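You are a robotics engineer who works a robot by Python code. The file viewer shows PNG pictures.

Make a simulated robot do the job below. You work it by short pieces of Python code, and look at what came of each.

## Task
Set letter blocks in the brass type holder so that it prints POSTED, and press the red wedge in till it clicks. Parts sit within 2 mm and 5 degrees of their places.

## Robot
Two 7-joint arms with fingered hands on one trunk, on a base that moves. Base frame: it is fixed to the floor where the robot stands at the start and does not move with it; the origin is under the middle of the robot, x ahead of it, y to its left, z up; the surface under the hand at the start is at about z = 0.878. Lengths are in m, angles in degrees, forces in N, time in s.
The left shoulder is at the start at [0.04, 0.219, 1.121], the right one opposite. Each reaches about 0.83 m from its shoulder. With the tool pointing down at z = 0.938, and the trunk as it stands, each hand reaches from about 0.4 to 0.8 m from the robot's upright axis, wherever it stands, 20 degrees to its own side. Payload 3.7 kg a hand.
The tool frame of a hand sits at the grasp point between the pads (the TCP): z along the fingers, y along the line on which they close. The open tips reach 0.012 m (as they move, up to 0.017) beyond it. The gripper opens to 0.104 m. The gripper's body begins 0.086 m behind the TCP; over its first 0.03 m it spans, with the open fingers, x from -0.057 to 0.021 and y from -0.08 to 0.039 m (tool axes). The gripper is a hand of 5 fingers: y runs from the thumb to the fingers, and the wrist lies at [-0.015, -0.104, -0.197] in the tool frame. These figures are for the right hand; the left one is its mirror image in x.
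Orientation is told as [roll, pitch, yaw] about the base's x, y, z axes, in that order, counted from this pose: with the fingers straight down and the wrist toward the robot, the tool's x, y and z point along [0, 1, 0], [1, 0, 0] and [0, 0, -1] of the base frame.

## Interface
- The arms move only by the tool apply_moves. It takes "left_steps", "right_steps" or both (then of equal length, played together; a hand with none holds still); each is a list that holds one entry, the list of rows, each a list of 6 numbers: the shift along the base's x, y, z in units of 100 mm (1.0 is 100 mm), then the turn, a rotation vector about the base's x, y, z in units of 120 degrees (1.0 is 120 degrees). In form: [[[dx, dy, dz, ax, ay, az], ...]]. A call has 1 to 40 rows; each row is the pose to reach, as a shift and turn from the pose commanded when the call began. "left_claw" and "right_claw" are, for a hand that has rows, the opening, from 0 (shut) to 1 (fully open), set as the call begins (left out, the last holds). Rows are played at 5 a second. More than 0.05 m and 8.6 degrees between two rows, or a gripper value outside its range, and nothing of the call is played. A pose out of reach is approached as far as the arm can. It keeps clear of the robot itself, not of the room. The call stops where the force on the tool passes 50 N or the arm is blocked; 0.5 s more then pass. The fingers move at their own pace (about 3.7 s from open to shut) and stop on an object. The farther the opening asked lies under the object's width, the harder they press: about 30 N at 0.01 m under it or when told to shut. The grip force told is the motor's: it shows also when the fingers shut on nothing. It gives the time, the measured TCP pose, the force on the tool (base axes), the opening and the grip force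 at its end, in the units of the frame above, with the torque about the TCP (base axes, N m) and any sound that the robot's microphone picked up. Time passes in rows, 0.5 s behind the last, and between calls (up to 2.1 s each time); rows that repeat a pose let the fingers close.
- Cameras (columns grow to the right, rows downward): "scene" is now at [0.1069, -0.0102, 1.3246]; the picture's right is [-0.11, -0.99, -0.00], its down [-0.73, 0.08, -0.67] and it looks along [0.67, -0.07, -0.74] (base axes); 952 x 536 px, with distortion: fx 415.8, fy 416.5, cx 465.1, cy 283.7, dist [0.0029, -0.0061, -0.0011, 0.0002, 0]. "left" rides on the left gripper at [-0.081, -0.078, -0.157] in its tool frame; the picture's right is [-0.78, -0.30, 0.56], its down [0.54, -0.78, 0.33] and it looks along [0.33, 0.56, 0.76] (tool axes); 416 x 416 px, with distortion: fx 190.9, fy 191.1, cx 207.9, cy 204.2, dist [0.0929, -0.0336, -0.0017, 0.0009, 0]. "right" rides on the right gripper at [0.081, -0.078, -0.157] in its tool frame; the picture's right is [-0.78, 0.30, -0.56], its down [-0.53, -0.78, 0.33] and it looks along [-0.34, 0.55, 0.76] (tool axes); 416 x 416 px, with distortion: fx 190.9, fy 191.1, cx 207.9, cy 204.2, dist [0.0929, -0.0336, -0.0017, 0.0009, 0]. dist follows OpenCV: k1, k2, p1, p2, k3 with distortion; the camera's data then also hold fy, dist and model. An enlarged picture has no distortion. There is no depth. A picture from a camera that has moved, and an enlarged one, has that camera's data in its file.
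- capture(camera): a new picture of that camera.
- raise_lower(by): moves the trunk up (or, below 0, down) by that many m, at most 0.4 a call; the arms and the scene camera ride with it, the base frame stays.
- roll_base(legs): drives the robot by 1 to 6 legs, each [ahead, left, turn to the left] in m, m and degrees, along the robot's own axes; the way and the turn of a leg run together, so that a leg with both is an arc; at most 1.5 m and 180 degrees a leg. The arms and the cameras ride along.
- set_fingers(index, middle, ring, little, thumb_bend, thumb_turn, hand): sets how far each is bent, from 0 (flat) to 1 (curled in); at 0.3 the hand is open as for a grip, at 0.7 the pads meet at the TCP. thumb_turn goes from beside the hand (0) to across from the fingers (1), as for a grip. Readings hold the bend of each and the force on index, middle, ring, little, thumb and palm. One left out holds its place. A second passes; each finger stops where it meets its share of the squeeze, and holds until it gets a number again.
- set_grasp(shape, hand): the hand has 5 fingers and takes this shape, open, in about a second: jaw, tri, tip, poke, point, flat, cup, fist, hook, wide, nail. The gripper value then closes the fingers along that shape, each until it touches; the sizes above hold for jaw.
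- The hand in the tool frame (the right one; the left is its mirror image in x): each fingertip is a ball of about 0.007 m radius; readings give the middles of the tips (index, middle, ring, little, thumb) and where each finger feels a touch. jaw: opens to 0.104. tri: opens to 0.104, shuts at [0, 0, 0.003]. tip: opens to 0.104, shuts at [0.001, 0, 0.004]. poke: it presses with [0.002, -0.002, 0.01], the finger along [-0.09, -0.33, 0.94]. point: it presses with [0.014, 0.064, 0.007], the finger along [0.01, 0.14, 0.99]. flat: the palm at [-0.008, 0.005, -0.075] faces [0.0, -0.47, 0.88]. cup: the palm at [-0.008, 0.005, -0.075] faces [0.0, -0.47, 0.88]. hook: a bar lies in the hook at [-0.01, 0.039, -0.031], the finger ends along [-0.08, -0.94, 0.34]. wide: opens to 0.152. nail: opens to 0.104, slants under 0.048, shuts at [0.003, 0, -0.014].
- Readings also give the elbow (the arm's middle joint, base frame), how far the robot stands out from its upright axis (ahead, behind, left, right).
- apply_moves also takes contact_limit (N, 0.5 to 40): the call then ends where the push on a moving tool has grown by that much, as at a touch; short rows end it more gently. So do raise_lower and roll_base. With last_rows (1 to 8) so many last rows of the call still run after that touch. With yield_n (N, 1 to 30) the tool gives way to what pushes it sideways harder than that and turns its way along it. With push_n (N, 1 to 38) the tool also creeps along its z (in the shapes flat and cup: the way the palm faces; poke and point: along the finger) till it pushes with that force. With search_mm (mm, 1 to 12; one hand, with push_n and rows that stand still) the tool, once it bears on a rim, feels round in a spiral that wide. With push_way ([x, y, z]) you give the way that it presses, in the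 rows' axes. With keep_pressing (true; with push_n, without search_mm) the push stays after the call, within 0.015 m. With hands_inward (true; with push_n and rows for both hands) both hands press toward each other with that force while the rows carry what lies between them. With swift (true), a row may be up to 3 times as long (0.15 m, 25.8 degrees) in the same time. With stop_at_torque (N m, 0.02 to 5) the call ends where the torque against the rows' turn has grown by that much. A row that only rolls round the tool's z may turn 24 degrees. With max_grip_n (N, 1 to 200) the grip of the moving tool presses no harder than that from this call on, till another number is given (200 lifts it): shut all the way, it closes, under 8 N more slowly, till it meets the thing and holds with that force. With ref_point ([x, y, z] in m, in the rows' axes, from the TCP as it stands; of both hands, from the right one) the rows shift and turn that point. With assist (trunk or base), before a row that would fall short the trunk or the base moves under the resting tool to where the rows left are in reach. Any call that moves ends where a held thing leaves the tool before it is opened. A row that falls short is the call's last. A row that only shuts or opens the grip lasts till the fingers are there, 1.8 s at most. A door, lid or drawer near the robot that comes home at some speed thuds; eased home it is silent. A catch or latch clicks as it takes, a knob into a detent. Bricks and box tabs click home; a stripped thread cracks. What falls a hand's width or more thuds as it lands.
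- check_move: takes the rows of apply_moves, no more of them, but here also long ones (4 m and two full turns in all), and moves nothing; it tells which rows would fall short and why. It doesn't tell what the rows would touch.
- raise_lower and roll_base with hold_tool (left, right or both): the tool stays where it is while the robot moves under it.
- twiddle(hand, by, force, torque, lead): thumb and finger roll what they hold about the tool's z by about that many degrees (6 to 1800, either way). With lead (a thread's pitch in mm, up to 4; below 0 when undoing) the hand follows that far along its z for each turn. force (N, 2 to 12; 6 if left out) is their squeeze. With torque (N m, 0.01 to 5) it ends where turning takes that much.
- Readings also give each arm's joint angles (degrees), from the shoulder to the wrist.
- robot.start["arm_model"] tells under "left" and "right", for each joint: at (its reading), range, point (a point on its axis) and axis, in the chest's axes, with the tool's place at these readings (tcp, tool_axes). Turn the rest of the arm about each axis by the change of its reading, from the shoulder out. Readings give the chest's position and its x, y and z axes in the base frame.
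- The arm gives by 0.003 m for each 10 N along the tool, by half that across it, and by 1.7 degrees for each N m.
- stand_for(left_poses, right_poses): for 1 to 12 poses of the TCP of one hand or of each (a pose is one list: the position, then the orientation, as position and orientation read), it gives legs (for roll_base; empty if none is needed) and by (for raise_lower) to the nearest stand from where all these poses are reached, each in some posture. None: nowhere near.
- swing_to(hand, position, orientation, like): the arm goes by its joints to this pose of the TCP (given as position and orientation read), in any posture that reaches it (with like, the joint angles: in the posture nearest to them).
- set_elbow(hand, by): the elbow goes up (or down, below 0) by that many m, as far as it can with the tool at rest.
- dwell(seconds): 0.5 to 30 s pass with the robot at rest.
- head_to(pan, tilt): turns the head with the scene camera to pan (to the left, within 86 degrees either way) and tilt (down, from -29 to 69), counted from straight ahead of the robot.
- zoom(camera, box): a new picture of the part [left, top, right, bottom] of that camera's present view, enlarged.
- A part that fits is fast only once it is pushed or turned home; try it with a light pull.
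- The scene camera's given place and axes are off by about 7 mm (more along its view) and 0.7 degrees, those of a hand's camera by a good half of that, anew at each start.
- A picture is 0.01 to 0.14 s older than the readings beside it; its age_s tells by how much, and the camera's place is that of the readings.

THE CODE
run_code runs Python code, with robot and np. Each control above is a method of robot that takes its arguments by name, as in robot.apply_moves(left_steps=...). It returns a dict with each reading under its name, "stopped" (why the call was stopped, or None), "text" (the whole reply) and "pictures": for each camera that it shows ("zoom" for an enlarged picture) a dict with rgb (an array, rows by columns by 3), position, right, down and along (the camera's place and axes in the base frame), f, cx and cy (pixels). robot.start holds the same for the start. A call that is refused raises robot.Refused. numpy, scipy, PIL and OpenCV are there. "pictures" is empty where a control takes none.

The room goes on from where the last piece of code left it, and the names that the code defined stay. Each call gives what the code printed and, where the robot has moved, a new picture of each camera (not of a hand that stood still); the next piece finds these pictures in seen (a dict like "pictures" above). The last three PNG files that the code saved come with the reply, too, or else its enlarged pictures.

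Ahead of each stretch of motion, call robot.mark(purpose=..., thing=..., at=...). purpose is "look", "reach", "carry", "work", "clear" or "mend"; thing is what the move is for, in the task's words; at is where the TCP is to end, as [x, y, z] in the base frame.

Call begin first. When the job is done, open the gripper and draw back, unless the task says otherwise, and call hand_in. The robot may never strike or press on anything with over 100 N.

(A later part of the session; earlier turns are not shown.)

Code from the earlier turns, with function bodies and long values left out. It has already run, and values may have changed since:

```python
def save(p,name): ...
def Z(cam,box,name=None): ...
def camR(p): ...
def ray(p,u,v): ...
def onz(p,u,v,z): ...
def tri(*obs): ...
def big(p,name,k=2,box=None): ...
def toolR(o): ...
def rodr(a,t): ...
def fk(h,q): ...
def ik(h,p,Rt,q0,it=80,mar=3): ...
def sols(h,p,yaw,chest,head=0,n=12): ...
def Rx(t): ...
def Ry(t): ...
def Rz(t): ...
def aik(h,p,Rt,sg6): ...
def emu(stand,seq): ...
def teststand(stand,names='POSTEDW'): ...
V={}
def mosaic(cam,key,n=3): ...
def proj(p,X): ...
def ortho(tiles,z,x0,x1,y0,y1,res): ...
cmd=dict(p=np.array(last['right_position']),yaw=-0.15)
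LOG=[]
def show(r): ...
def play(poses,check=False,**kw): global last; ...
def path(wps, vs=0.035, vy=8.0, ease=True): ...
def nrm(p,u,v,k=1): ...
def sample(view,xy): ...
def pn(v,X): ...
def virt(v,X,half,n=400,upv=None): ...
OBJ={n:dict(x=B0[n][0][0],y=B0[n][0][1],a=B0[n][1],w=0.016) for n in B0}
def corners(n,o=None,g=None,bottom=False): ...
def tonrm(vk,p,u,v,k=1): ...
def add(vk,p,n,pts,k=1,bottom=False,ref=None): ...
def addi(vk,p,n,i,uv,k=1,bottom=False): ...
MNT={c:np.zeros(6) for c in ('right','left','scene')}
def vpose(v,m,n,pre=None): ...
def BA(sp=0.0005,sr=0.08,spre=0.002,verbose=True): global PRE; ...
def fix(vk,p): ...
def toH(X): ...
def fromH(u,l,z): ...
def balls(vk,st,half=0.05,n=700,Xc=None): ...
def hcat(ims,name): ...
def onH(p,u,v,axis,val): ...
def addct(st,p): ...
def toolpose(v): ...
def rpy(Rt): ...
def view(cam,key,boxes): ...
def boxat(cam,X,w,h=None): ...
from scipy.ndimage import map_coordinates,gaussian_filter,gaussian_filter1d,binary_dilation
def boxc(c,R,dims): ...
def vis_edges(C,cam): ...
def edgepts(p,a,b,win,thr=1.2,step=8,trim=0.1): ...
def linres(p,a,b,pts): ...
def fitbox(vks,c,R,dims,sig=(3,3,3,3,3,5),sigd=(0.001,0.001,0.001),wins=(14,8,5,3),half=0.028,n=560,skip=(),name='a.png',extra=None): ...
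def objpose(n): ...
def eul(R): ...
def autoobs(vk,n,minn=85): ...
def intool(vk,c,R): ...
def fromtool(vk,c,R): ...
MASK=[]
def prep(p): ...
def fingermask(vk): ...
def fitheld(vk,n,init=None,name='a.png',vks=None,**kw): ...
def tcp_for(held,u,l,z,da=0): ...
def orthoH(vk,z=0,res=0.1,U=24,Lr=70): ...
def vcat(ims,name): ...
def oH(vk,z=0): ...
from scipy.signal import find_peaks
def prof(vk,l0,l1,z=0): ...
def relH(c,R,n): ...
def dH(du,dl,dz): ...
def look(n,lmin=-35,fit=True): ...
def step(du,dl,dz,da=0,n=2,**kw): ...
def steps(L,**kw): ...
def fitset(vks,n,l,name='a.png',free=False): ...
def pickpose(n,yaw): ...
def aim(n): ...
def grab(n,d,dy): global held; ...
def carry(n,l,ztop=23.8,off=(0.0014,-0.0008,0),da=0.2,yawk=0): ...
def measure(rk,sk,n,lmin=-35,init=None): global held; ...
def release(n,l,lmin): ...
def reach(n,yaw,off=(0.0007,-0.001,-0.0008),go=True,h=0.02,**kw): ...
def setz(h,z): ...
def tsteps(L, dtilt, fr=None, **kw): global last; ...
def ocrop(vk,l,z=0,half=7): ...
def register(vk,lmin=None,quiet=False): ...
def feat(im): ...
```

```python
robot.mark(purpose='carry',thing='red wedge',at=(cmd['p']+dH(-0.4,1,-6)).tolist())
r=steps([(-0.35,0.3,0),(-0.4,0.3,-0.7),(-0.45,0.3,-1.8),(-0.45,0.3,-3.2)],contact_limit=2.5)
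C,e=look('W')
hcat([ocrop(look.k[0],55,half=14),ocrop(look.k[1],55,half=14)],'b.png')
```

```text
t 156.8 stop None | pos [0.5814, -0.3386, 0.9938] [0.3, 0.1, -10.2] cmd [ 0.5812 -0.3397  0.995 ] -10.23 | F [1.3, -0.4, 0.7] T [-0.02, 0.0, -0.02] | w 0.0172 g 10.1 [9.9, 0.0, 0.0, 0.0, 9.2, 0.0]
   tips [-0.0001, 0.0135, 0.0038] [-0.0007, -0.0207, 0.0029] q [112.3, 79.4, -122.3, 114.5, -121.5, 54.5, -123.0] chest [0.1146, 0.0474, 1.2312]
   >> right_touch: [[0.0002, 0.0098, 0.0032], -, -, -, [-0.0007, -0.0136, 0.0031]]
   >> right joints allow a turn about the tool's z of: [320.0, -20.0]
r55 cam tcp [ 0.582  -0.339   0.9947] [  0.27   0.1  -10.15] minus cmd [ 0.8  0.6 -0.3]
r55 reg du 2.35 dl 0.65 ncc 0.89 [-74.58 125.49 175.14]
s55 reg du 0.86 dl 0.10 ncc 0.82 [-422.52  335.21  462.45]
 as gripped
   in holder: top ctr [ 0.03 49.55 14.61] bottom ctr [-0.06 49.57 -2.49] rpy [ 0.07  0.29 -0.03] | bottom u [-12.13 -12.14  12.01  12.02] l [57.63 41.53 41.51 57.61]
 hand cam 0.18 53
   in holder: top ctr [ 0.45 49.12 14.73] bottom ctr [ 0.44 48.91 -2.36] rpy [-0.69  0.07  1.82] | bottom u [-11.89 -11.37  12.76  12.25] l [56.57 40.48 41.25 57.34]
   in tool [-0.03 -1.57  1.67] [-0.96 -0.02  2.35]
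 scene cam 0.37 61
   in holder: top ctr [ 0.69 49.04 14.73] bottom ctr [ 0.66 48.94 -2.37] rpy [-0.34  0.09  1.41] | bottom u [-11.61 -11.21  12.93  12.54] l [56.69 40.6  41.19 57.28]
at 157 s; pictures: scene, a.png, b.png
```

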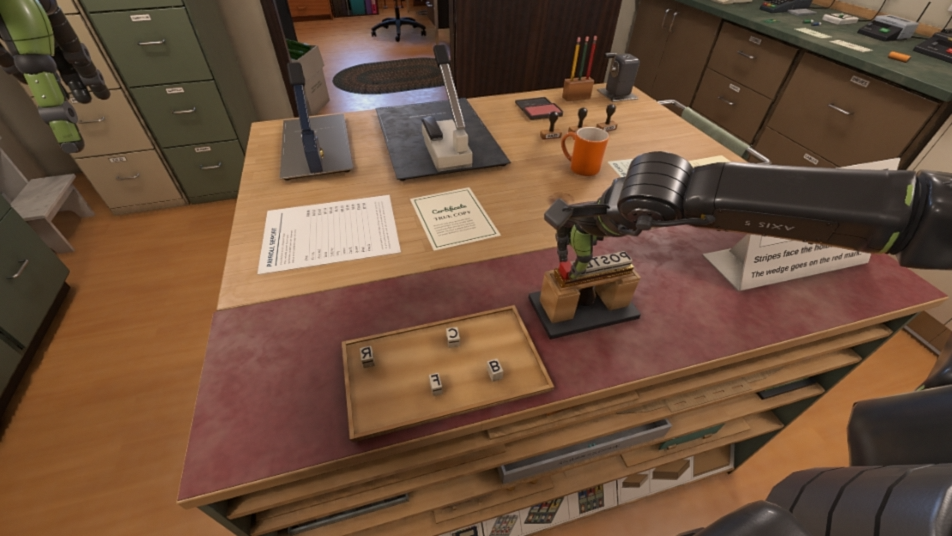

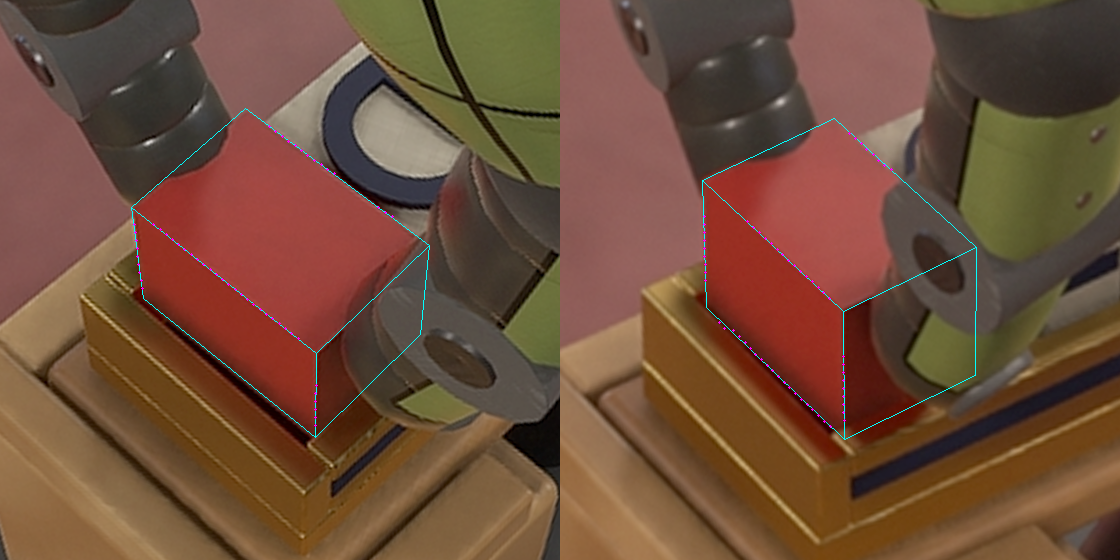

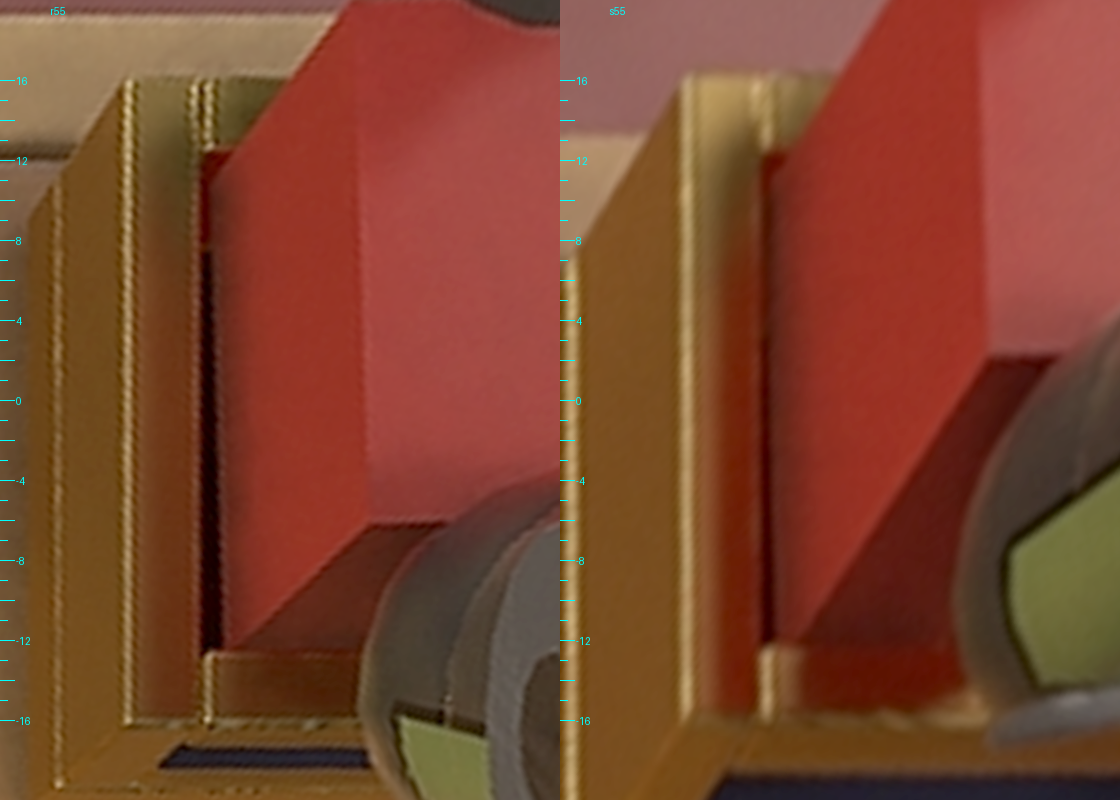

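```python
r=steps([(0.1,0.8,-0.6,-0.5),(0.15,1.6,-1.5,-1.0),(0.15,1.9,-3.0,-1.0),(0.1,1.9,-4.4,-1.0)],contact_limit=3)
C,e=look('W')
hcat([ocrop(look.k[0],55,half=14),ocrop(look.k[1],55,half=14)],'b.png')
```

```text
t 158.1 stop None | pos [0.5814, -0.3378, 0.9894] [0.4, 0.3, -11.1] cmd [ 0.5816 -0.3378  0.9906] -11.23 | F [1.3, 1.1, -0.2] T [0.01, 0.03, 0.01] | w 0.0173 g 10.1 [10.4, 0.1, 0.0, 0.1, 9.3, 0.1]
   tips [-0.0001, 0.0135, 0.0038] [-0.0003, -0.0198, 0.0028] q [111.7, 79.1, -122.4, 114.8, -122.5, 54.7, -121.2] chest [0.1147, 0.0472, 1.2312]
   >> right_touch: [[0.0001, 0.0101, 0.0039], -, -, -, [0.0005, -0.0138, 0.0033]]
   >> right joints allow a turn about the tool's z of: [320.0, -30.0]
r56 cam tcp [ 0.5802 -0.3382  0.9919] [  0.32   0.18 -10.99] minus cmd [-1.4 -0.4  1.3]
r56 reg du 0.75 dl 0.35 ncc 0.85 [-73.51 127.23 171.4 ]
s56 reg du 0.40 dl -0.02 ncc 0.79 [-421.92  335.15  462.45]
 as gripped
   in holder: top ctr [-0.23 50.36 10.7 ] bottom ctr [-0.34 50.4  -6.4 ] rpy [ 0.12  0.37 -0.87] | bottom u [-12.29 -12.54  11.61  11.86] l [58.63 42.53 42.17 58.27]
 hand cam 0.14 66
   in holder: top ctr [-0.87 50.59 10.69] bottom ctr [-1.08 52.21 -6.33] rpy [5.43 0.7  0.04] | bottom u [-13.15 -13.16  10.99  11.  ] l [60.21 44.19 44.2  60.23]
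   in tool [ 0.61 -2.64  1.81] [5.1  0.53 1.4 ]
 scene cam 0.39 43
   in holder: top ctr [-0.19 50.04 10.69] bottom ctr [-0.39 51.65 -6.33] rpy [ 5.38  0.66 -0.  ] | bottom u [-12.45 -12.47  11.68  11.69] l [59.66 43.63 43.63 59.66]
at 158 s; pictures: scene, right, a.png, b.png
```

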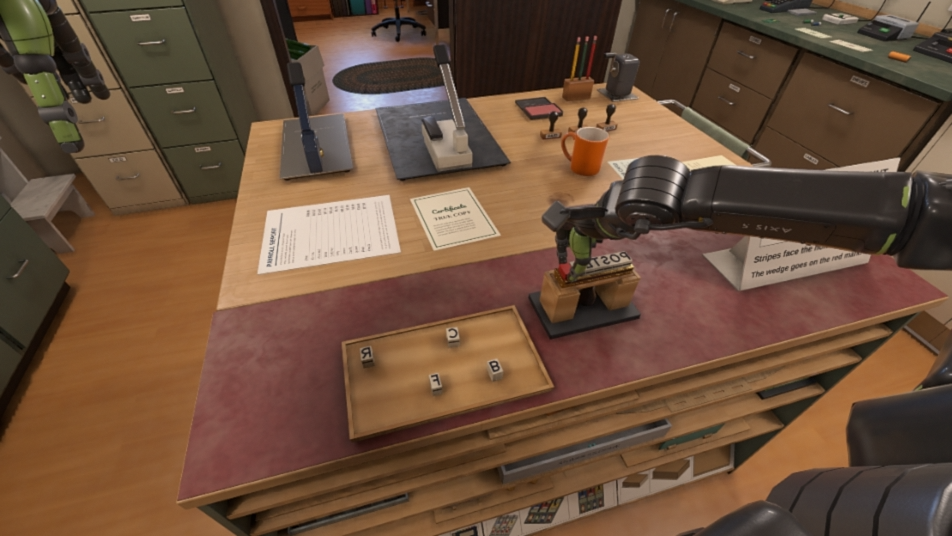

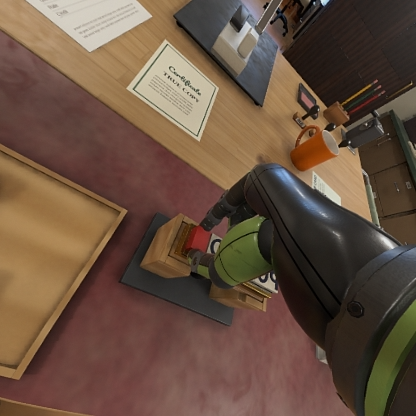

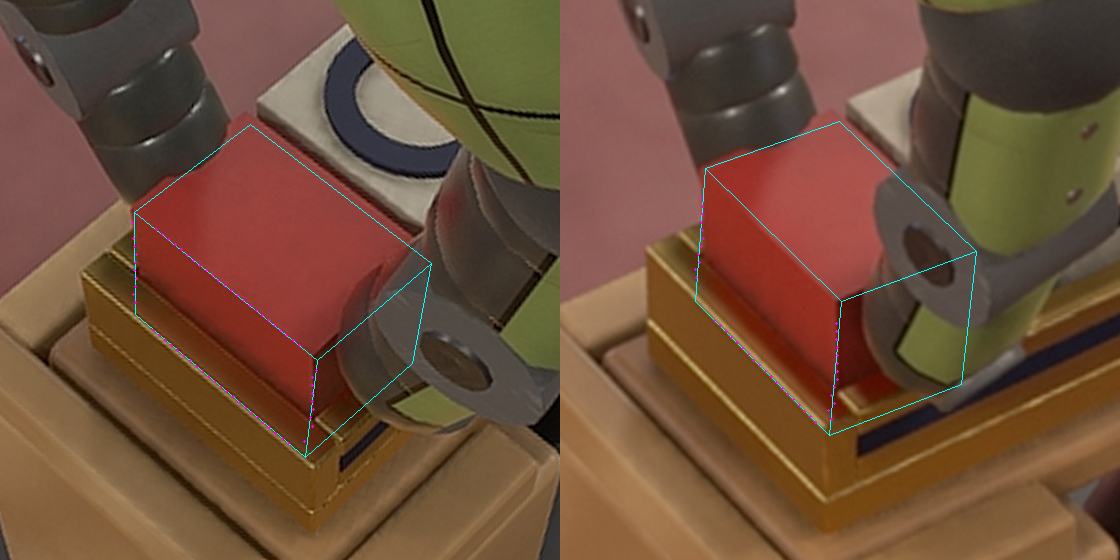

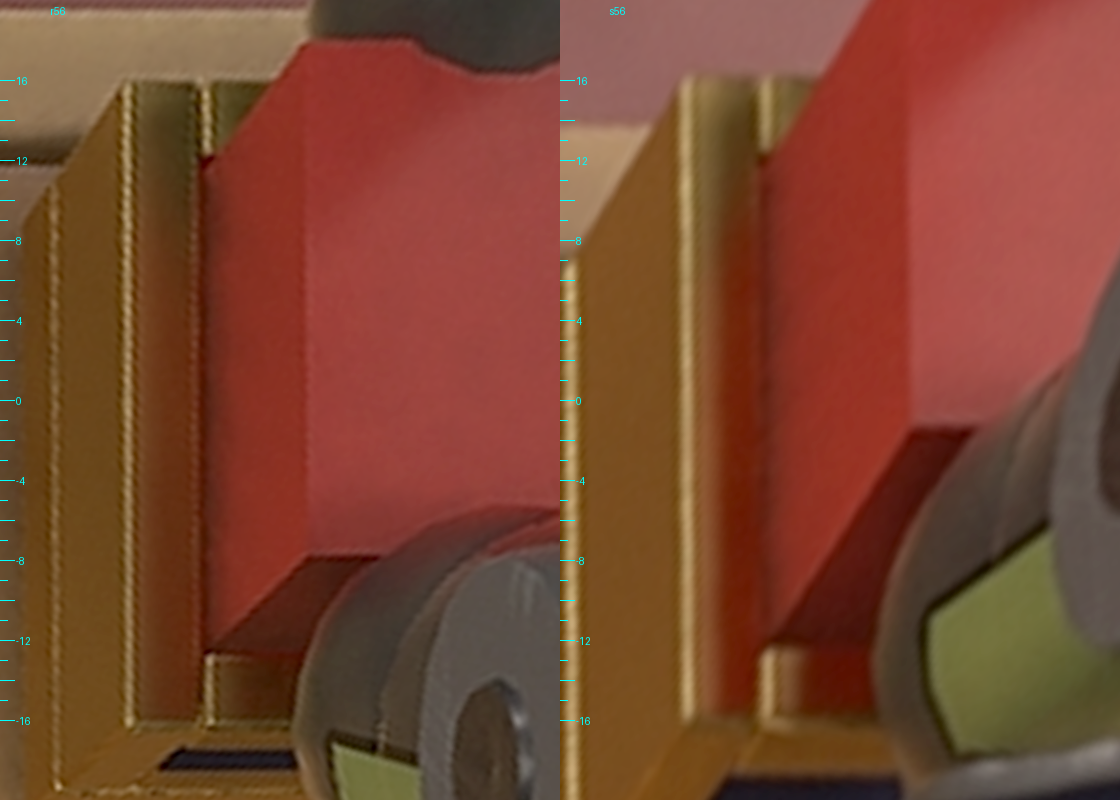

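```python
r=steps([(0.3,0.5,-0.2,0.1),(0.4,0.6,-0.9,0.2),(0.4,0.6,-1.8,0.2)],contact_limit=3)
def wedge():
    look('W',fit=False);rk,sk=look.k;register(rk);register(sk);MASK[:]=fingermask(rk);ims=[]
    for k in (rk,sk):
        c,R,dm=fitbox([k],fromH(0,50.6,wedge.z),Rz(np.radians(OBJ['H']['a'])),[0.02415,0.0161,0.007],sig=(0.02,1,2,0.5,0.3,1.5),wins=(16,10,6,4,3),skip=[(4,5),(1,5),(4,7)],name=None);ims+=fitbox.ims
        print(k,'wedge top',toH(c).round(2),(eul(R)-[0,0,OBJ['H']['a']]).round(2),round(fitbox.rms,2),fitbox.n)
    MASK[:]=[];hcat(ims,'a.png')
wedge.z=9.2;wedge()
```

```text
t 158.9 stop None | pos [0.58, -0.3384, 0.9891] [0.4, 0.3, -11.1] cmd [ 0.5821 -0.3373  0.9888] -11.03 | F [-0.5, -0.4, 2.9] T [0.0, 0.02, 0.0] | w 0.017 g 10.1 [9.9, 0.0, 0.1, 0.1, 9.7, 0.0]
   tips [-0.0001, 0.0135, 0.0038] [-0.0007, -0.0197, 0.0029] q [111.4, 79.0, -122.4, 114.7, -122.6, 54.5, -121.0] chest [0.1141, 0.0473, 1.2313]
   >> right_touch: [[-0.0005, 0.0101, 0.0046], -, -, -, [0.0003, -0.0141, 0.0024]]
   >> right joints allow a turn about the tool's z of: [320.0, -20.0]
r57 cam tcp [ 0.58   -0.3378  0.9888] [  0.42   0.25 -11.04] minus cmd [-2.1 -0.5 -0. ]
r57 reg du -0.24 dl 0.52 ncc 0.83 [-72.56 127.26 169.87]
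s57 reg du -0.24 dl 0.06 ncc 0.78 [-421.99  335.05  462.44]
r57 wedge top [-0.13 51.35 11.7 ] [-0.39  0.03  0.81] 0.16 44
s57 wedge top [-0.06 50.94 11.05] [-0.23  0.01 -0.37] 0.29 25
at 159 s; pictures: scene, a.png
```

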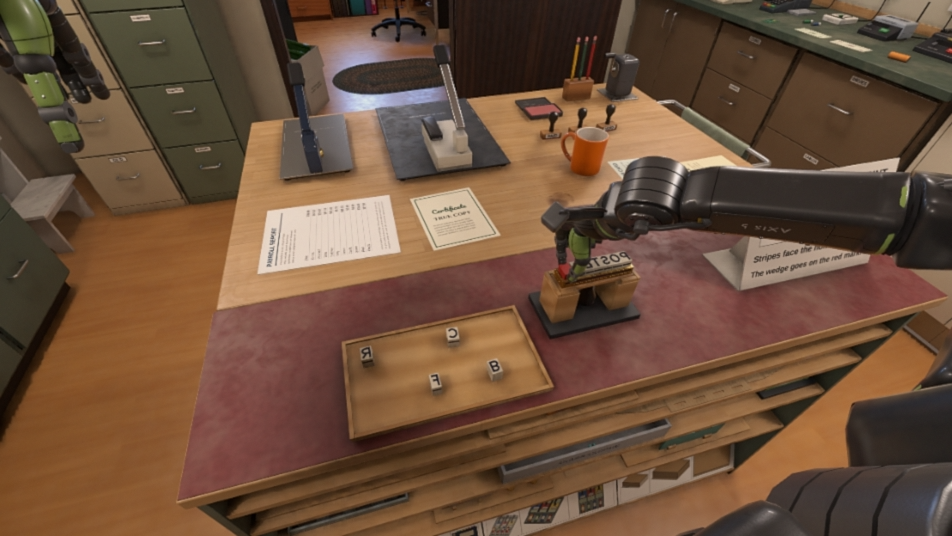

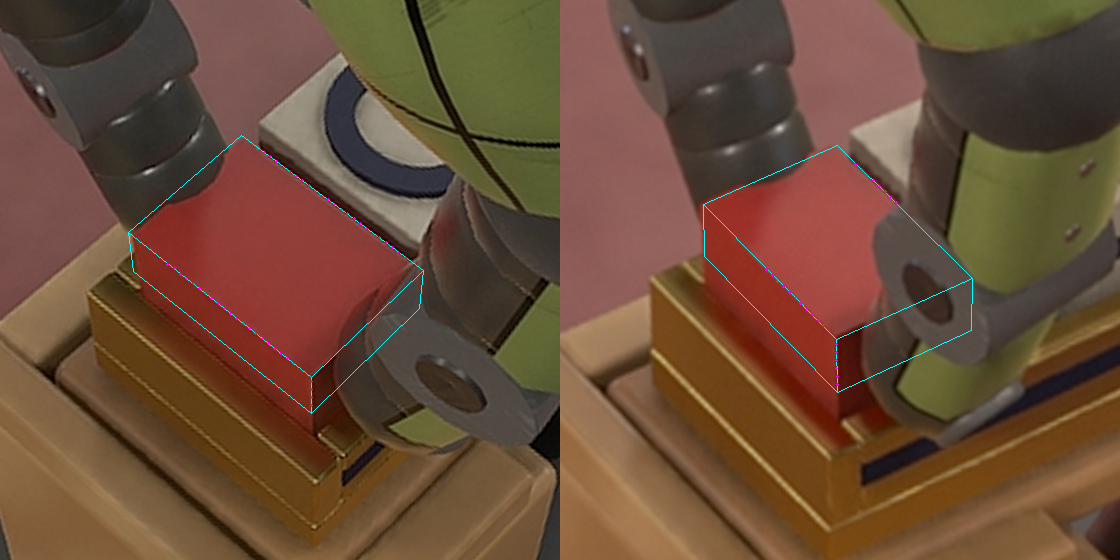

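```python
robot.mark(purpose='clear',thing='red wedge',at=(cmd['p']+dH(0,0,22)).tolist())
r=steps([(0,0,0.3),(0,0,0.5),(0,0,0.6),(0,0,4),(0,-0.3,12),(0,-1.0,22)],right_claw=0.40)
wedge.z=10.7;wedge()
robot.mark(purpose='reach',thing='red wedge',at=(fromH(2,49,21)).tolist())
last=r=robot.set_grasp(shape='poke',hand='right');show(r);print(r['right_fingertips'])
look('W',fit=False);rk,sk=look.k
hcat([balls(rk,last,half=0.045),balls(sk,last,half=0.045)],'b.png')
```

```text
t 161.1 stop None | pos [0.5816, -0.3388, 1.01] [0.5, 0.3, -11.1] cmd [ 0.5819 -0.3383  1.0108] -11.03 | F [-0.1, -0.4, -1.1] T [-0.01, 0.0, 0.0] | w 0.0425 g 0.1 [0.0, 0.1, 0.1, 0.0, 0.0, 0.0]
   tips [-0.0001, 0.028, 0.0038] [0.0, -0.0296, 0.0022] q [113.4, 79.6, -120.5, 115.2, -119.6, 57.4, -123.5] chest [0.1143, 0.0473, 1.2313]
   >> right joints allow a turn about the tool's z of: [320.0, -20.0]
   >> heard: snap
r58 cam tcp [ 0.5795 -0.3371  1.0087] [  0.52   0.31 -11.01] minus cmd [-2.5  1.2 -2.1]
r58 reg du -0.86 dl 1.19 ncc 0.83 [-72.49 126.9  191.14]
s58 reg du -0.17 dl 0.05 ncc 0.83 [-421.77  335.11  462.45]
r58 wedge top [-0.02 50.73 10.58] [-0.14  0.21  0.43] 0.11 86
s58 wedge top [-0.04 50.82 10.6 ] [-0.3  -0.08  0.32] 0.16 65
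t 162.7 stop None | pos [0.5814, -0.3389, 1.0096] [0.4, 0.3, -11.1] cmd [ 0.5819 -0.3383  1.0108] -11.03 | F [0.0, -0.7, -0.3] T [0.04, -0.02, -0.02] | w 0.0 g 0.1 [0.0, 0.0, 0.0, 0.1, 0.0, 0.0]
   tips [0.0013, -0.0001, 0.0033] [0.0141, 0.0005, -0.0362] q [113.4, 79.6, -120.5, 115.2, -119.7, 57.4, -123.5] chest [0.1144, 0.0472, 1.2312]
[[0.0013, -0.0001, 0.0033], [-0.0093, -0.003, -0.0418], [-0.0242, -0.0076, -0.0492], [-0.0382, -0.0093, -0.0577], [0.0141, 0.0005, -0.0362]]
r59 cam tcp [ 0.5793 -0.3372  1.0083] [  0.47   0.33 -11.  ] minus cmd [-2.7  1.1 -2.5]
at 163 s; pictures: scene, right, a.png, b.png
```

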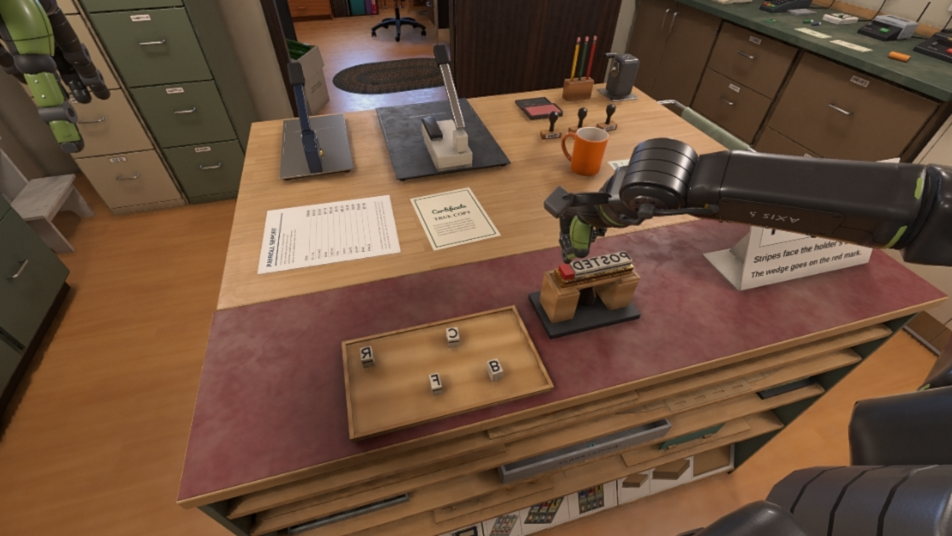

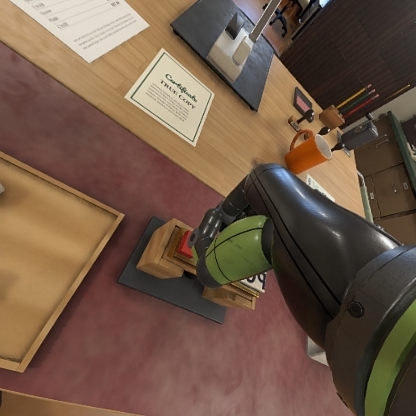

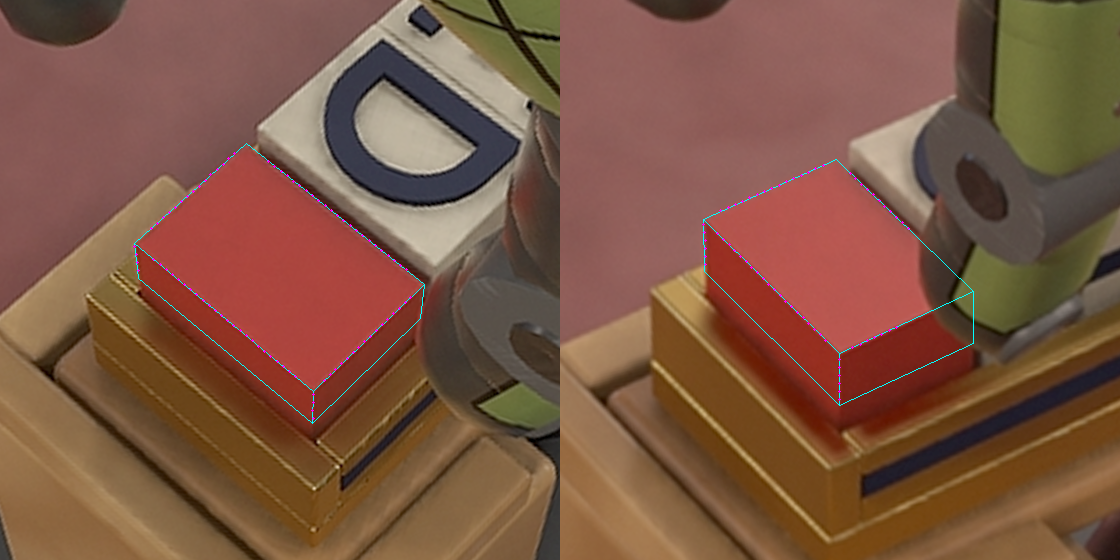

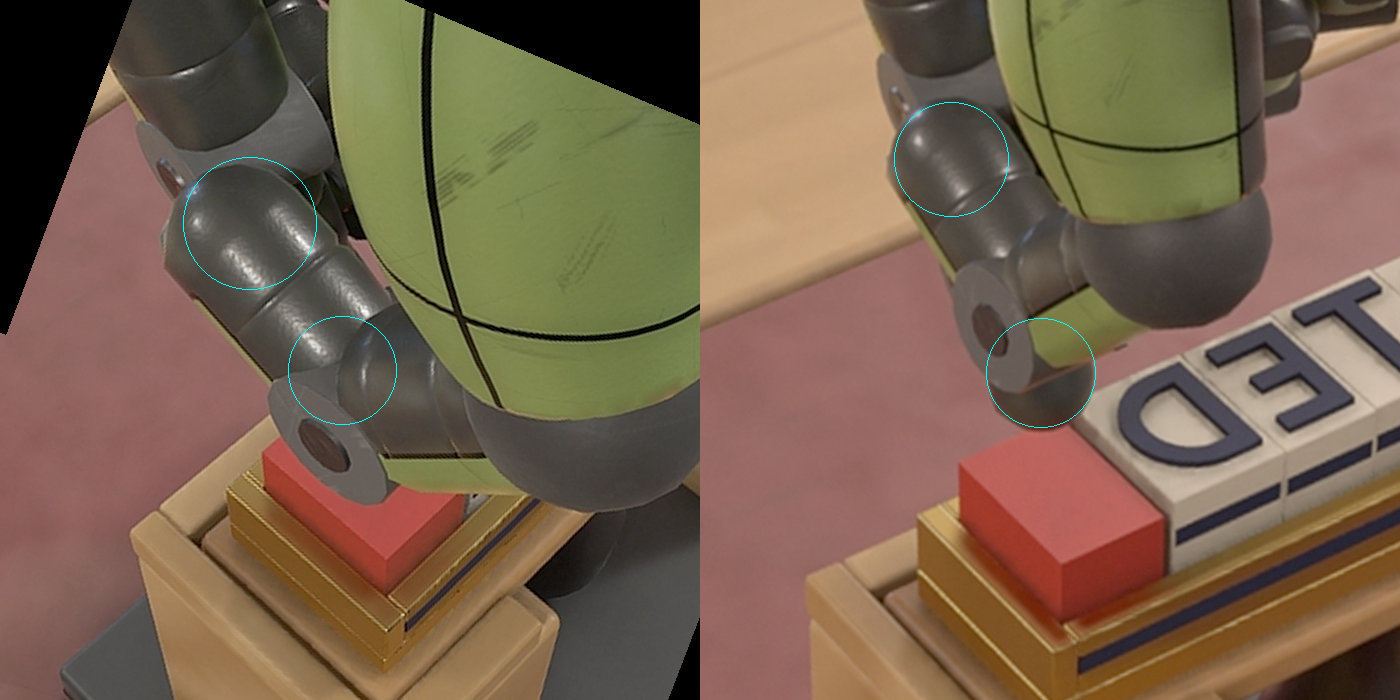

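```python
register(rk)
def tipH(rk):
    v=V[rk];Rn,tn=vpose(v,MNT['right'],np.zeros(6));c,_=fromtool(rk,np.array(v['state']['right_fingertips'][0]),np.eye(3));return toH(v['t']+v['R']@Rn.T@(c-tn))
tp=tipH(rk);print(tp)
du,dl=0.5-tp[0],51.0-tp[1];gap=tp[2]-6.5-10.6;print(du,dl,gap)
assert abs(du)<5 and abs(dl)<4 and 5<gap<18
robot.mark(purpose='work',thing='red wedge',at=(cmd['p']+dH(du,dl,-gap-3)).tolist())
L=[(du*0.6,dl*0.6,-gap*0.4),(du,dl,-gap*0.8)]+[(du,dl,-gap-z) for z in np.arange(0,11.1,1.1)]
r=steps(L,contact_limit=20)
look('W',fit=False);rk,sk=look.k
hcat([balls(rk,last,half=0.045),balls(sk,last,half=0.045)],'b.png')
```

```text
r59 reg du -0.71 dl 1.01 ncc 0.84 [-72.74 127.06 190.85]
[ 2.0203 51.4541 28.2609]
-1.520303433687527 -0.45406766530690135 11.16085488749741
t 166.2 stop stopped in row 13 (right hand): the force on the tool changed by as much as was asked; the commanded pose now lies on the row's line, as far along as the tool got | pos [0.5806, -0.3386, 0.9992] [0.5, -0.5, -11.0] cmd [ 0.5806 -0.3386  0.9992] -11.0 | F [-1.1, -0.8, 5.5] T [0.0, -0.03, -0.02] | w 0.0 g 0.1 [4.9, 0.1, 0.0, 0.0, 0.1, 0.0]
   tips [0.0017, 0.0014, 0.0036] [0.0066, -0.0031, -0.0413] q [111.3, 79.7, -120.3, 115.2, -122.0, 55.7, -122.0] chest [0.1135, 0.0481, 1.232]
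   >> right_touch: [[0.005, 0.0048, 0.0114], -, -, -, -]
   >> right joints allow a turn about the tool's z of: [320.0, -20.0]
   >> stopped in row 13 (right hand): the force on the tool changed by as much as was asked; the commanded pose now lies on the row's line, as far along as the tool got
r60 cam tcp [ 0.5784 -0.3386  0.9992] [  0.53  -0.3  -11.06] minus cmd [-2.2 -0.  -0. ]
at 166 s; pictures: scene, right, b.png
```

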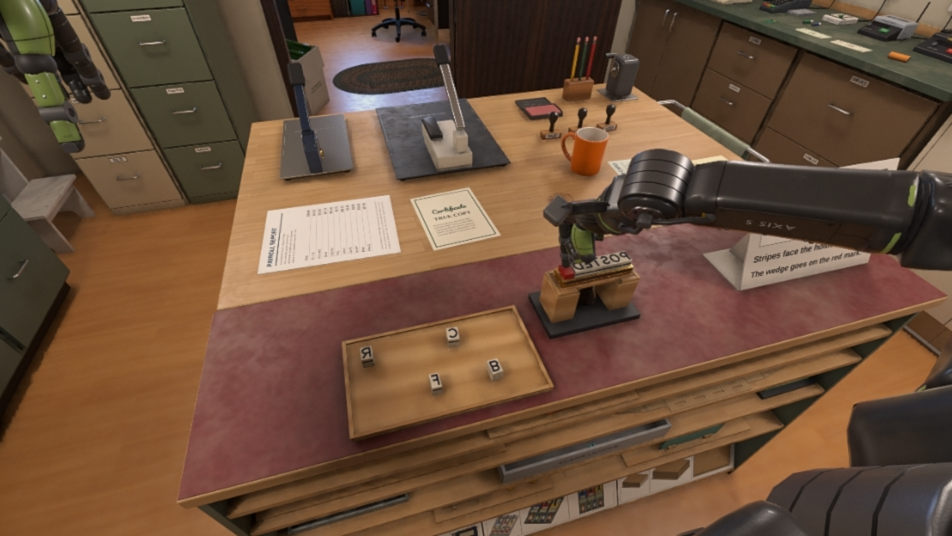

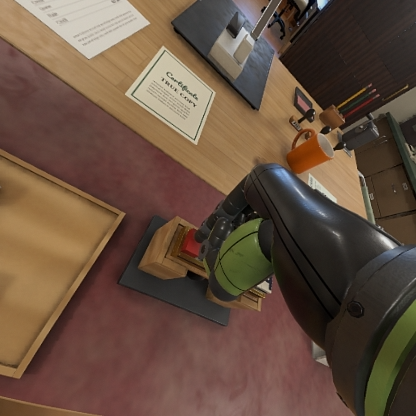

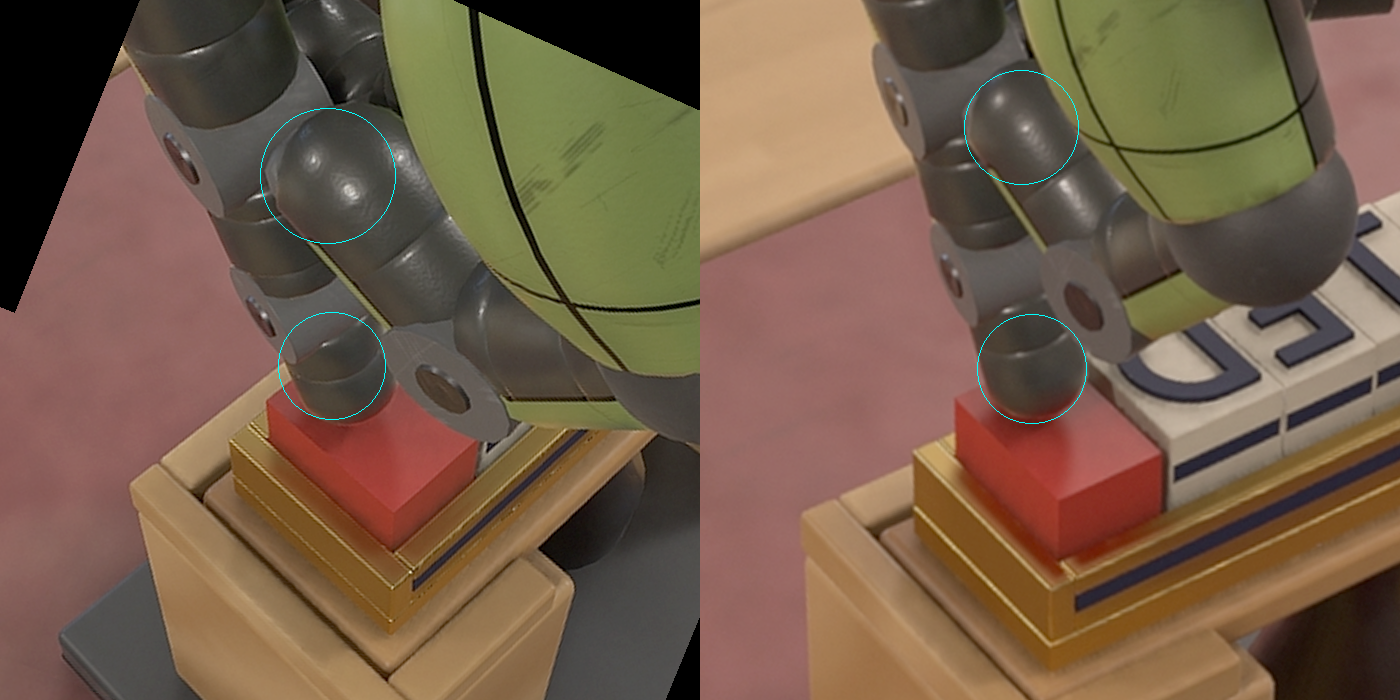

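```python
wedge.z=10.5;wedge()
print(last['text'])
print([ (l[1]['clock'],l[1].get('heard')) for l in LOG if 'heard' in l[1]])
```

```text
r61 cam tcp [ 0.5784 -0.3386  0.9992] [  0.53  -0.3  -11.06] minus cmd [-2.2 -0.  -0. ]
r61 reg du -1.82 dl -0.19 ncc 0.87 [-73.91 126.66 179.57]
s61 reg du -0.22 dl 0.09 ncc 0.84 [-422.64  335.12  462.44]
r61 wedge top [-0.03 50.79 10.67] [-0.16  0.17  0.22] 0.33 60
s61 wedge top [-0.03 50.8  10.61] [-0.2   0.06  0.24] 0.13 60
clock: 166.2
left_position: [0.6893, 0.1668, 1.2845]
left_orientation: [0.0, 0.1, -0.1]
left_contact_force: [-0.2, -0.9, 0.7]
left_torque: [0.0, 0.0, -0.01]
left_width: 0.1037
left_grip_force: 0.1
left_shape: jaw
left_bend: [0.3, 0.3, 0.3, 0.3, 0.3, 0.97]
left_finger forces: [0.1, 0.0, 0.1, 0.1, 0.0, 0.0]
left_fingertips: [[-0.0059, 0.0582, 0.0031], [0.0109, 0.0596, 0.0038], [0.0275, 0.0597, 0.0003], [0.0438, 0.0569, -0.0191], [-0.0006, -0.0584, 0.0023]]
left_joint angles: [104.2, 23.0, -62.2, 75.7, 64.7, -101.5, 45.1]
left_elbow: [0.4436, 0.374, 1.3156]
right_position: [0.5806, -0.3386, 0.9992]
right_orientation: [0.5, -0.5, -11.0]
right_contact_force: [-1.1, -0.8, 5.5]
right_torque: [0.0, -0.03, -0.02]
right_width: 0.0
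right_grip_force: 0.1
right_shape: poke
right_bend: [0.7, 0.93, 0.95, 0.96, 1.0, 1.0]
right_finger forces: [4.9, 0.1, 0.0, 0.0, 0.1, 0.0]
right_fingertips: [[0.0017, 0.0014, 0.0036], [-0.0096, -0.0043, -0.0471], [-0.025, -0.0079, -0.0545], [-0.0372, -0.0081, -0.0608], [0.0066, -0.0031, -0.0413]]
right_touch: [[0.005, 0.0048, 0.0114], -, -, -, -]
right_joint angles: [111.3, 79.7, -120.3, 115.2, -122.0, 55.7, -122.0]
right_elbow: [0.2243, -0.4792, 1.2501]
right joints allow a turn about the tool's z of: [320.0, -20.0]
trunk travel left (down, up): [-0.469, 0.003]
robot x, y, heading: [0.1123, 0.0501, -0.2]
stands out: [0.654, 0.29, 0.404, 0.599]
chest position: [0.1135, 0.0481, 1.232]
chest axes: [[1.0, -0.0031, -0.0018], [0.0031, 1.0, 0.0012], [0.0018, -0.0012, 1.0]]
head pan, tilt: [-25.0, 44.9]
stopped in row 13 (right hand): the force on the tool changed by as much as was asked; the commanded pose now lies on the row's line, as far along as the tool got
[(161.1, 'snap')]
at 166 s; pictures: a.png
```

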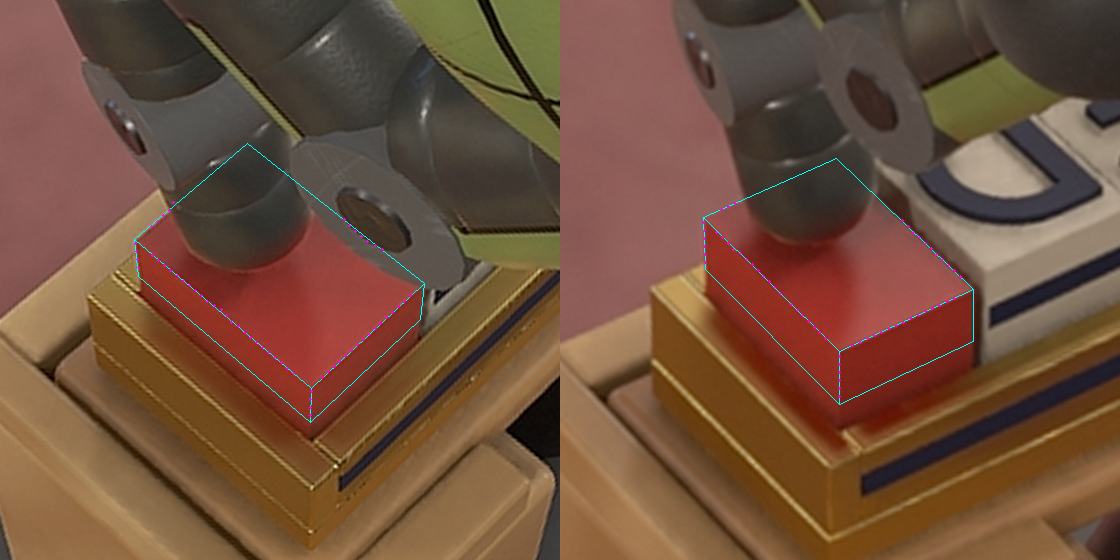

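```python
hcat([ocrop('r58',45,z=11.2,half=17),ocrop('s58',45,z=11.2,half=17)],'a.png')
hcat([ocrop('r27',50,z=-9.7,half=12),ocrop('r33',50,z=-9.7,half=12),ocrop('r21',50,z=-9.7,half=12)],'b.png')
def lprof(vk,z,u0,u1,l0=38,l1=64):
    im,us,ls=orthoH(vk,z,res=0.05);pr=np.sqrt(im[(us>u0)&(us<u1)].astype(float)).mean(0)*16
    g=np.gradient(gaussian_filter1d(pr,1.5,axis=0),axis=0);gm=np.linalg.norm(g,axis=1);pk,_=find_peaks(gm,height=2.5)
    return [(round(float(ls[i]),2),round(float(gm[i]*np.sign(g[i].sum())),1)) for i in pk if l0<ls[i]<l1]
for k in ('r14','r21','r27','r33','r46'):
    print(k,toH(V[k]['t']).round(1));print('  rim  ',lprof(k,0,-3,5,56));print('  floor',lprof(k,-9.7,0,8));print('  rib  ',lprof(k,-6.8,-7.3,-5.7,38,46))
print('wedge',lprof('r58',10.5,0,8,36,62));print('wedge s',lprof('s58',10.5,6,10,36,62))
```

```text
r14 [-75.3  32.2 198.8]
  rim   [(63.55, 4.2), (63.0, -10.7), (62.7, 18.3), (62.4, -15.6), (62.1, 4.2), (59.75, -7.1), (59.45, 22.8), (59.05, -36.7), (58.65, 8.8), (58.1, 3.0), (57.7, -9.6), (57.4, 5.1)]
  floor [(63.85, -15.1), (63.55, 4.1), (61.1, -7.1), (60.8, 22.5), (60.35, -35.1), (59.95, 8.6), (59.35, 3.0), (58.95, -8.8), (58.65, 4.8), (42.6, 6.8)]
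  rib   [(42.8, -7.2), (42.5, 26.7), (42.05, -12.5), (41.75, 2.8)]
r21 [-74.1  48.7 199.2]
  rim   [(63.05, -6.8), (62.75, 20.4), (62.35, -16.9), (62.0, 4.9), (59.75, -6.6), (59.45, 22.5), (59.0, -37.6), (58.7, 11.7), (58.35, -10.7), (58.05, 5.6)]
  floor [(63.75, -6.5), (63.4, 19.7), (63.0, -16.3), (62.65, 4.8), (60.3, -6.6), (59.95, 21.4), (59.5, -36.2), (59.15, 11.4), (58.85, -10.2), (58.55, 5.3), (42.55, 6.4)]
  rib   [(42.9, -5.0), (42.5, 23.2), (42.05, -12.7), (41.7, 3.0)]
r27 [-74.5  64.6 199.9]
  rim   [(63.1, -2.6), (62.8, 16.6), (62.4, -15.3), (62.05, 4.7), (59.85, -6.2), (59.5, 20.1), (59.0, -34.7), (58.6, 10.6)]
  floor [(63.05, -2.5), (62.7, 16.0), (62.3, -14.6), (61.95, 4.5), (59.65, -5.8), (59.25, 19.3), (58.75, -33.7), (58.3, 10.3), (42.65, 4.9)]
  rib   [(42.95, -4.4), (42.55, 21.8), (42.1, -11.0)]
r33 [-76.3  81.3 199.4]
  rim   [(63.15, -8.5), (62.85, 21.9), (62.35, -15.8), (62.0, 5.1), (59.9, -5.7), (59.5, 18.7), (59.0, -30.9), (58.6, 11.6)]
  floor [(62.3, -8.1), (61.95, 20.5), (61.45, -15.1), (61.05, 4.7), (58.85, -5.5), (58.45, 17.8), (57.9, -29.2), (57.5, 11.3), (42.55, 4.1)]
  rib   [(43.3, 2.9), (42.9, -6.9), (42.5, 23.2), (42.1, -10.8)]
r46 [-74.9 111.8 201.8]
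  rim   [(63.15, -9.4), (62.85, 24.7), (62.4, -17.9), (62.1, 6.4), (59.8, -5.8), (59.5, 20.0), (59.0, -35.9), (58.65, 11.0)]
  floor [(63.05, 5.9), (62.7, -4.2), (60.8, -9.4), (60.5, 24.2), (60.05, -17.5), (59.7, 6.0), (57.3, -5.6), (56.95, 19.2), (56.45, -33.8), (56.1, 10.8), (42.9, -7.0), (42.55, 15.1), (42.1, -3.4), (41.15, 4.0)]
  rib   [(43.9, -3.7), (43.55, 8.0), (43.0, -8.5), (42.6, 20.4), (42.1, -4.3), (41.15, -6.4)]
wedge [(58.8, 7.6), (43.15, 3.1), (42.65, -15.6), (42.3, 4.1), (41.8, 12.1), (40.5, 8.6), (38.45, -12.1)]
wedge s [(58.9, 6.5), (42.7, -9.2), (42.1, 8.3), (40.25, 5.7), (37.1, -3.6)]
at 166 s; pictures: a.png, b.png
```

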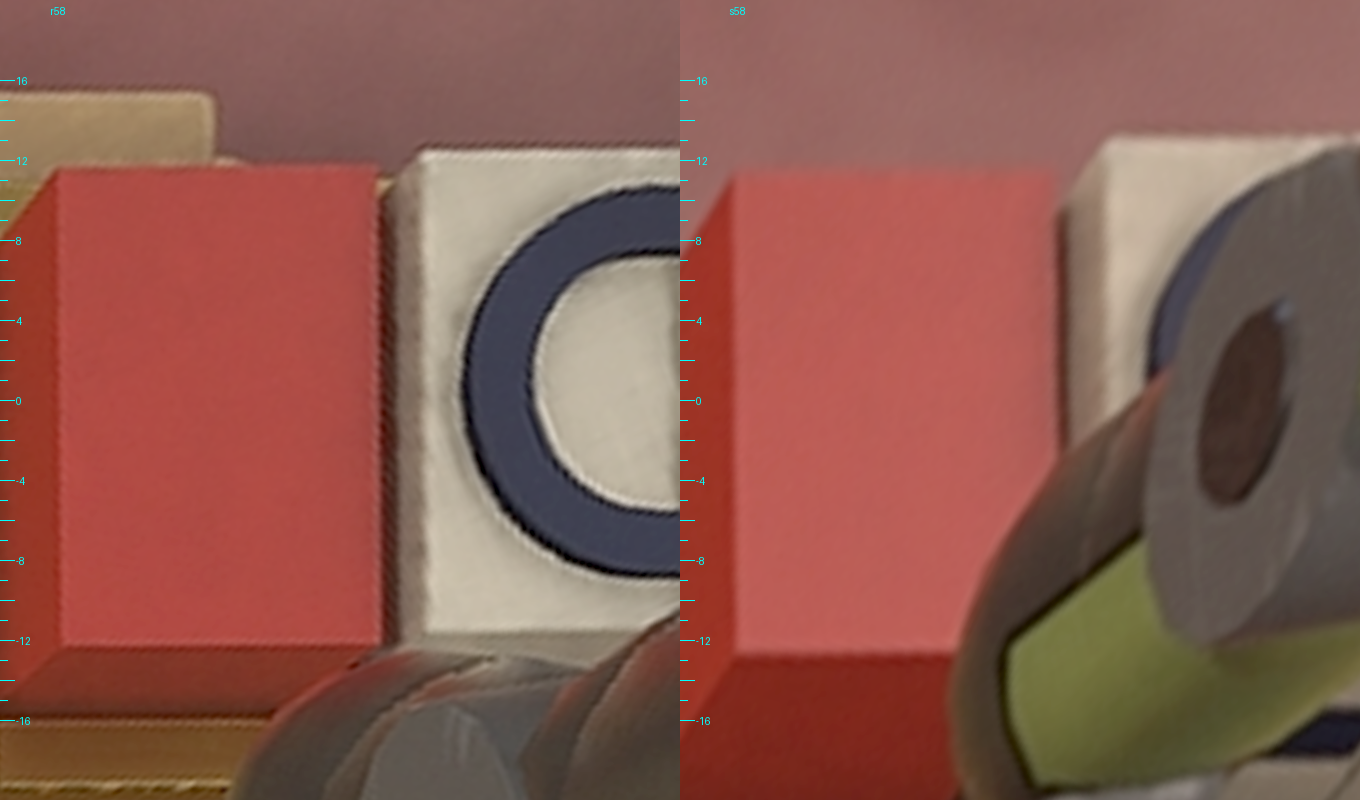

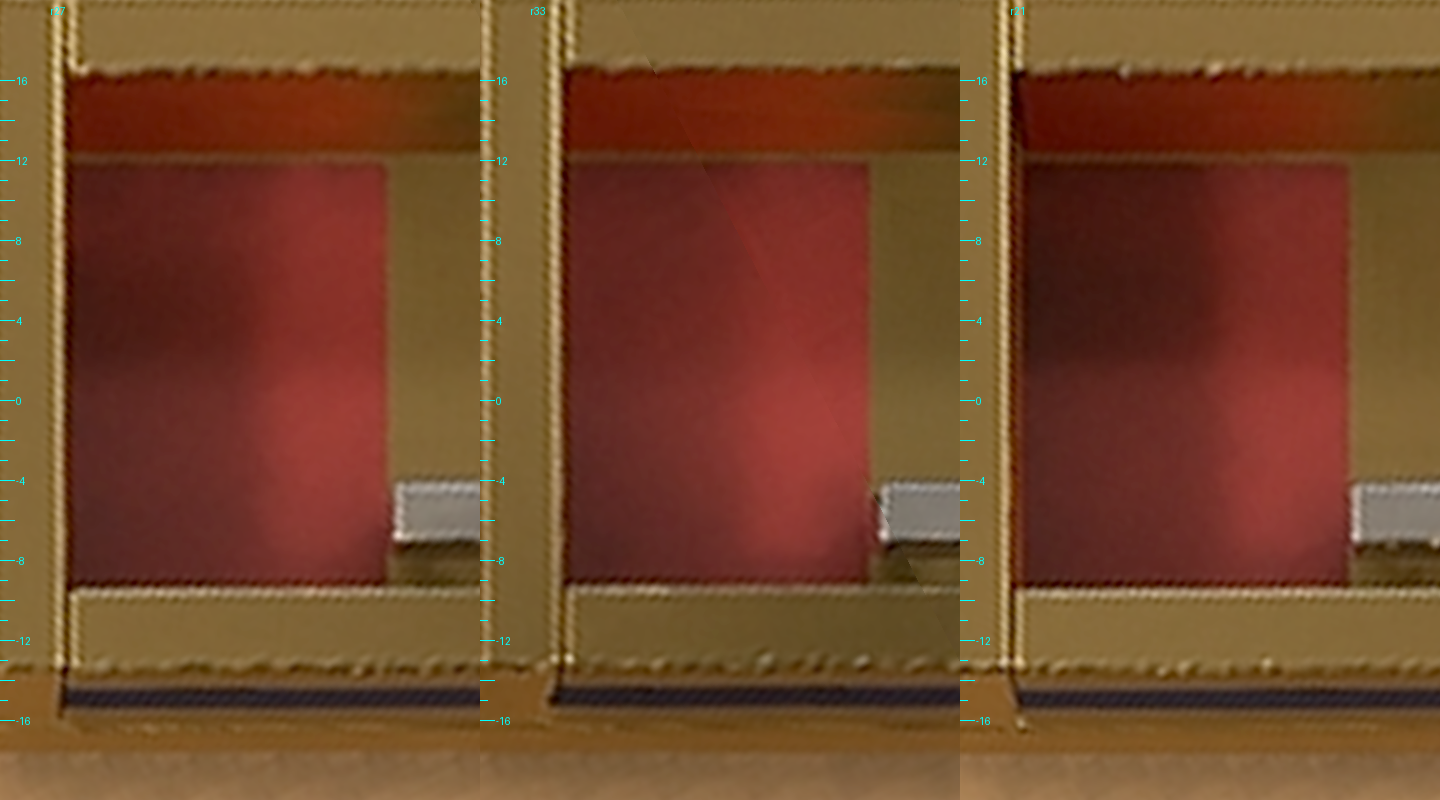

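```python
r=steps([(0,0,0)]*10,push_n=34,push_way=[0,0,-1])
cmd['p']=np.array(r['right_position'])
wedge.z=9;wedge()
```

```text
t 168.7 stop None | pos [0.584, -0.3382, 0.9973] [0.5, -1.6, -11.1] cmd [ 0.5806 -0.3386  0.9992] -11.0 | F [-1.3, -6.5, 34.5] T [0.1, -0.11, -0.03] | w 0.0 g 0.0 [34.3, 0.0, 0.1, 0.0, 0.0, 0.1]
   tips [0.0022, -0.0014, 0.0033] [0.0066, -0.0031, -0.0413] q [110.0, 79.3, -120.1, 114.5, -123.5, 54.4, -121.0] chest [0.1104, 0.0501, 1.2304]
   >> right_mean force: [0.49, -6.19, 29.13]
   >> right_touch: [[0.0053, 0.0018, 0.0099], -, -, -, -]
   >> right joints allow a turn about the tool's z of: [320.0, -30.0]
r62 cam tcp [ 0.5828 -0.3378  0.998 ] [  0.43  -1.37 -11.01] minus cmd [-1.2  0.4  0.7]
r62 reg du -0.39 dl 1.71 ncc 0.83 [-74.13 126.59 176.27]
s62 reg du -0.19 dl 0.59 ncc 0.84 [-426.98  335.51  462.92]
r62 wedge top [-0.08 51.07 11.04] [-0.29  0.07  0.53] 0.18 47
s62 wedge top [-0.05 50.9  10.66] [-0.29  0.15  0.33] 0.17 55
at 169 s; pictures: scene, a.png
```

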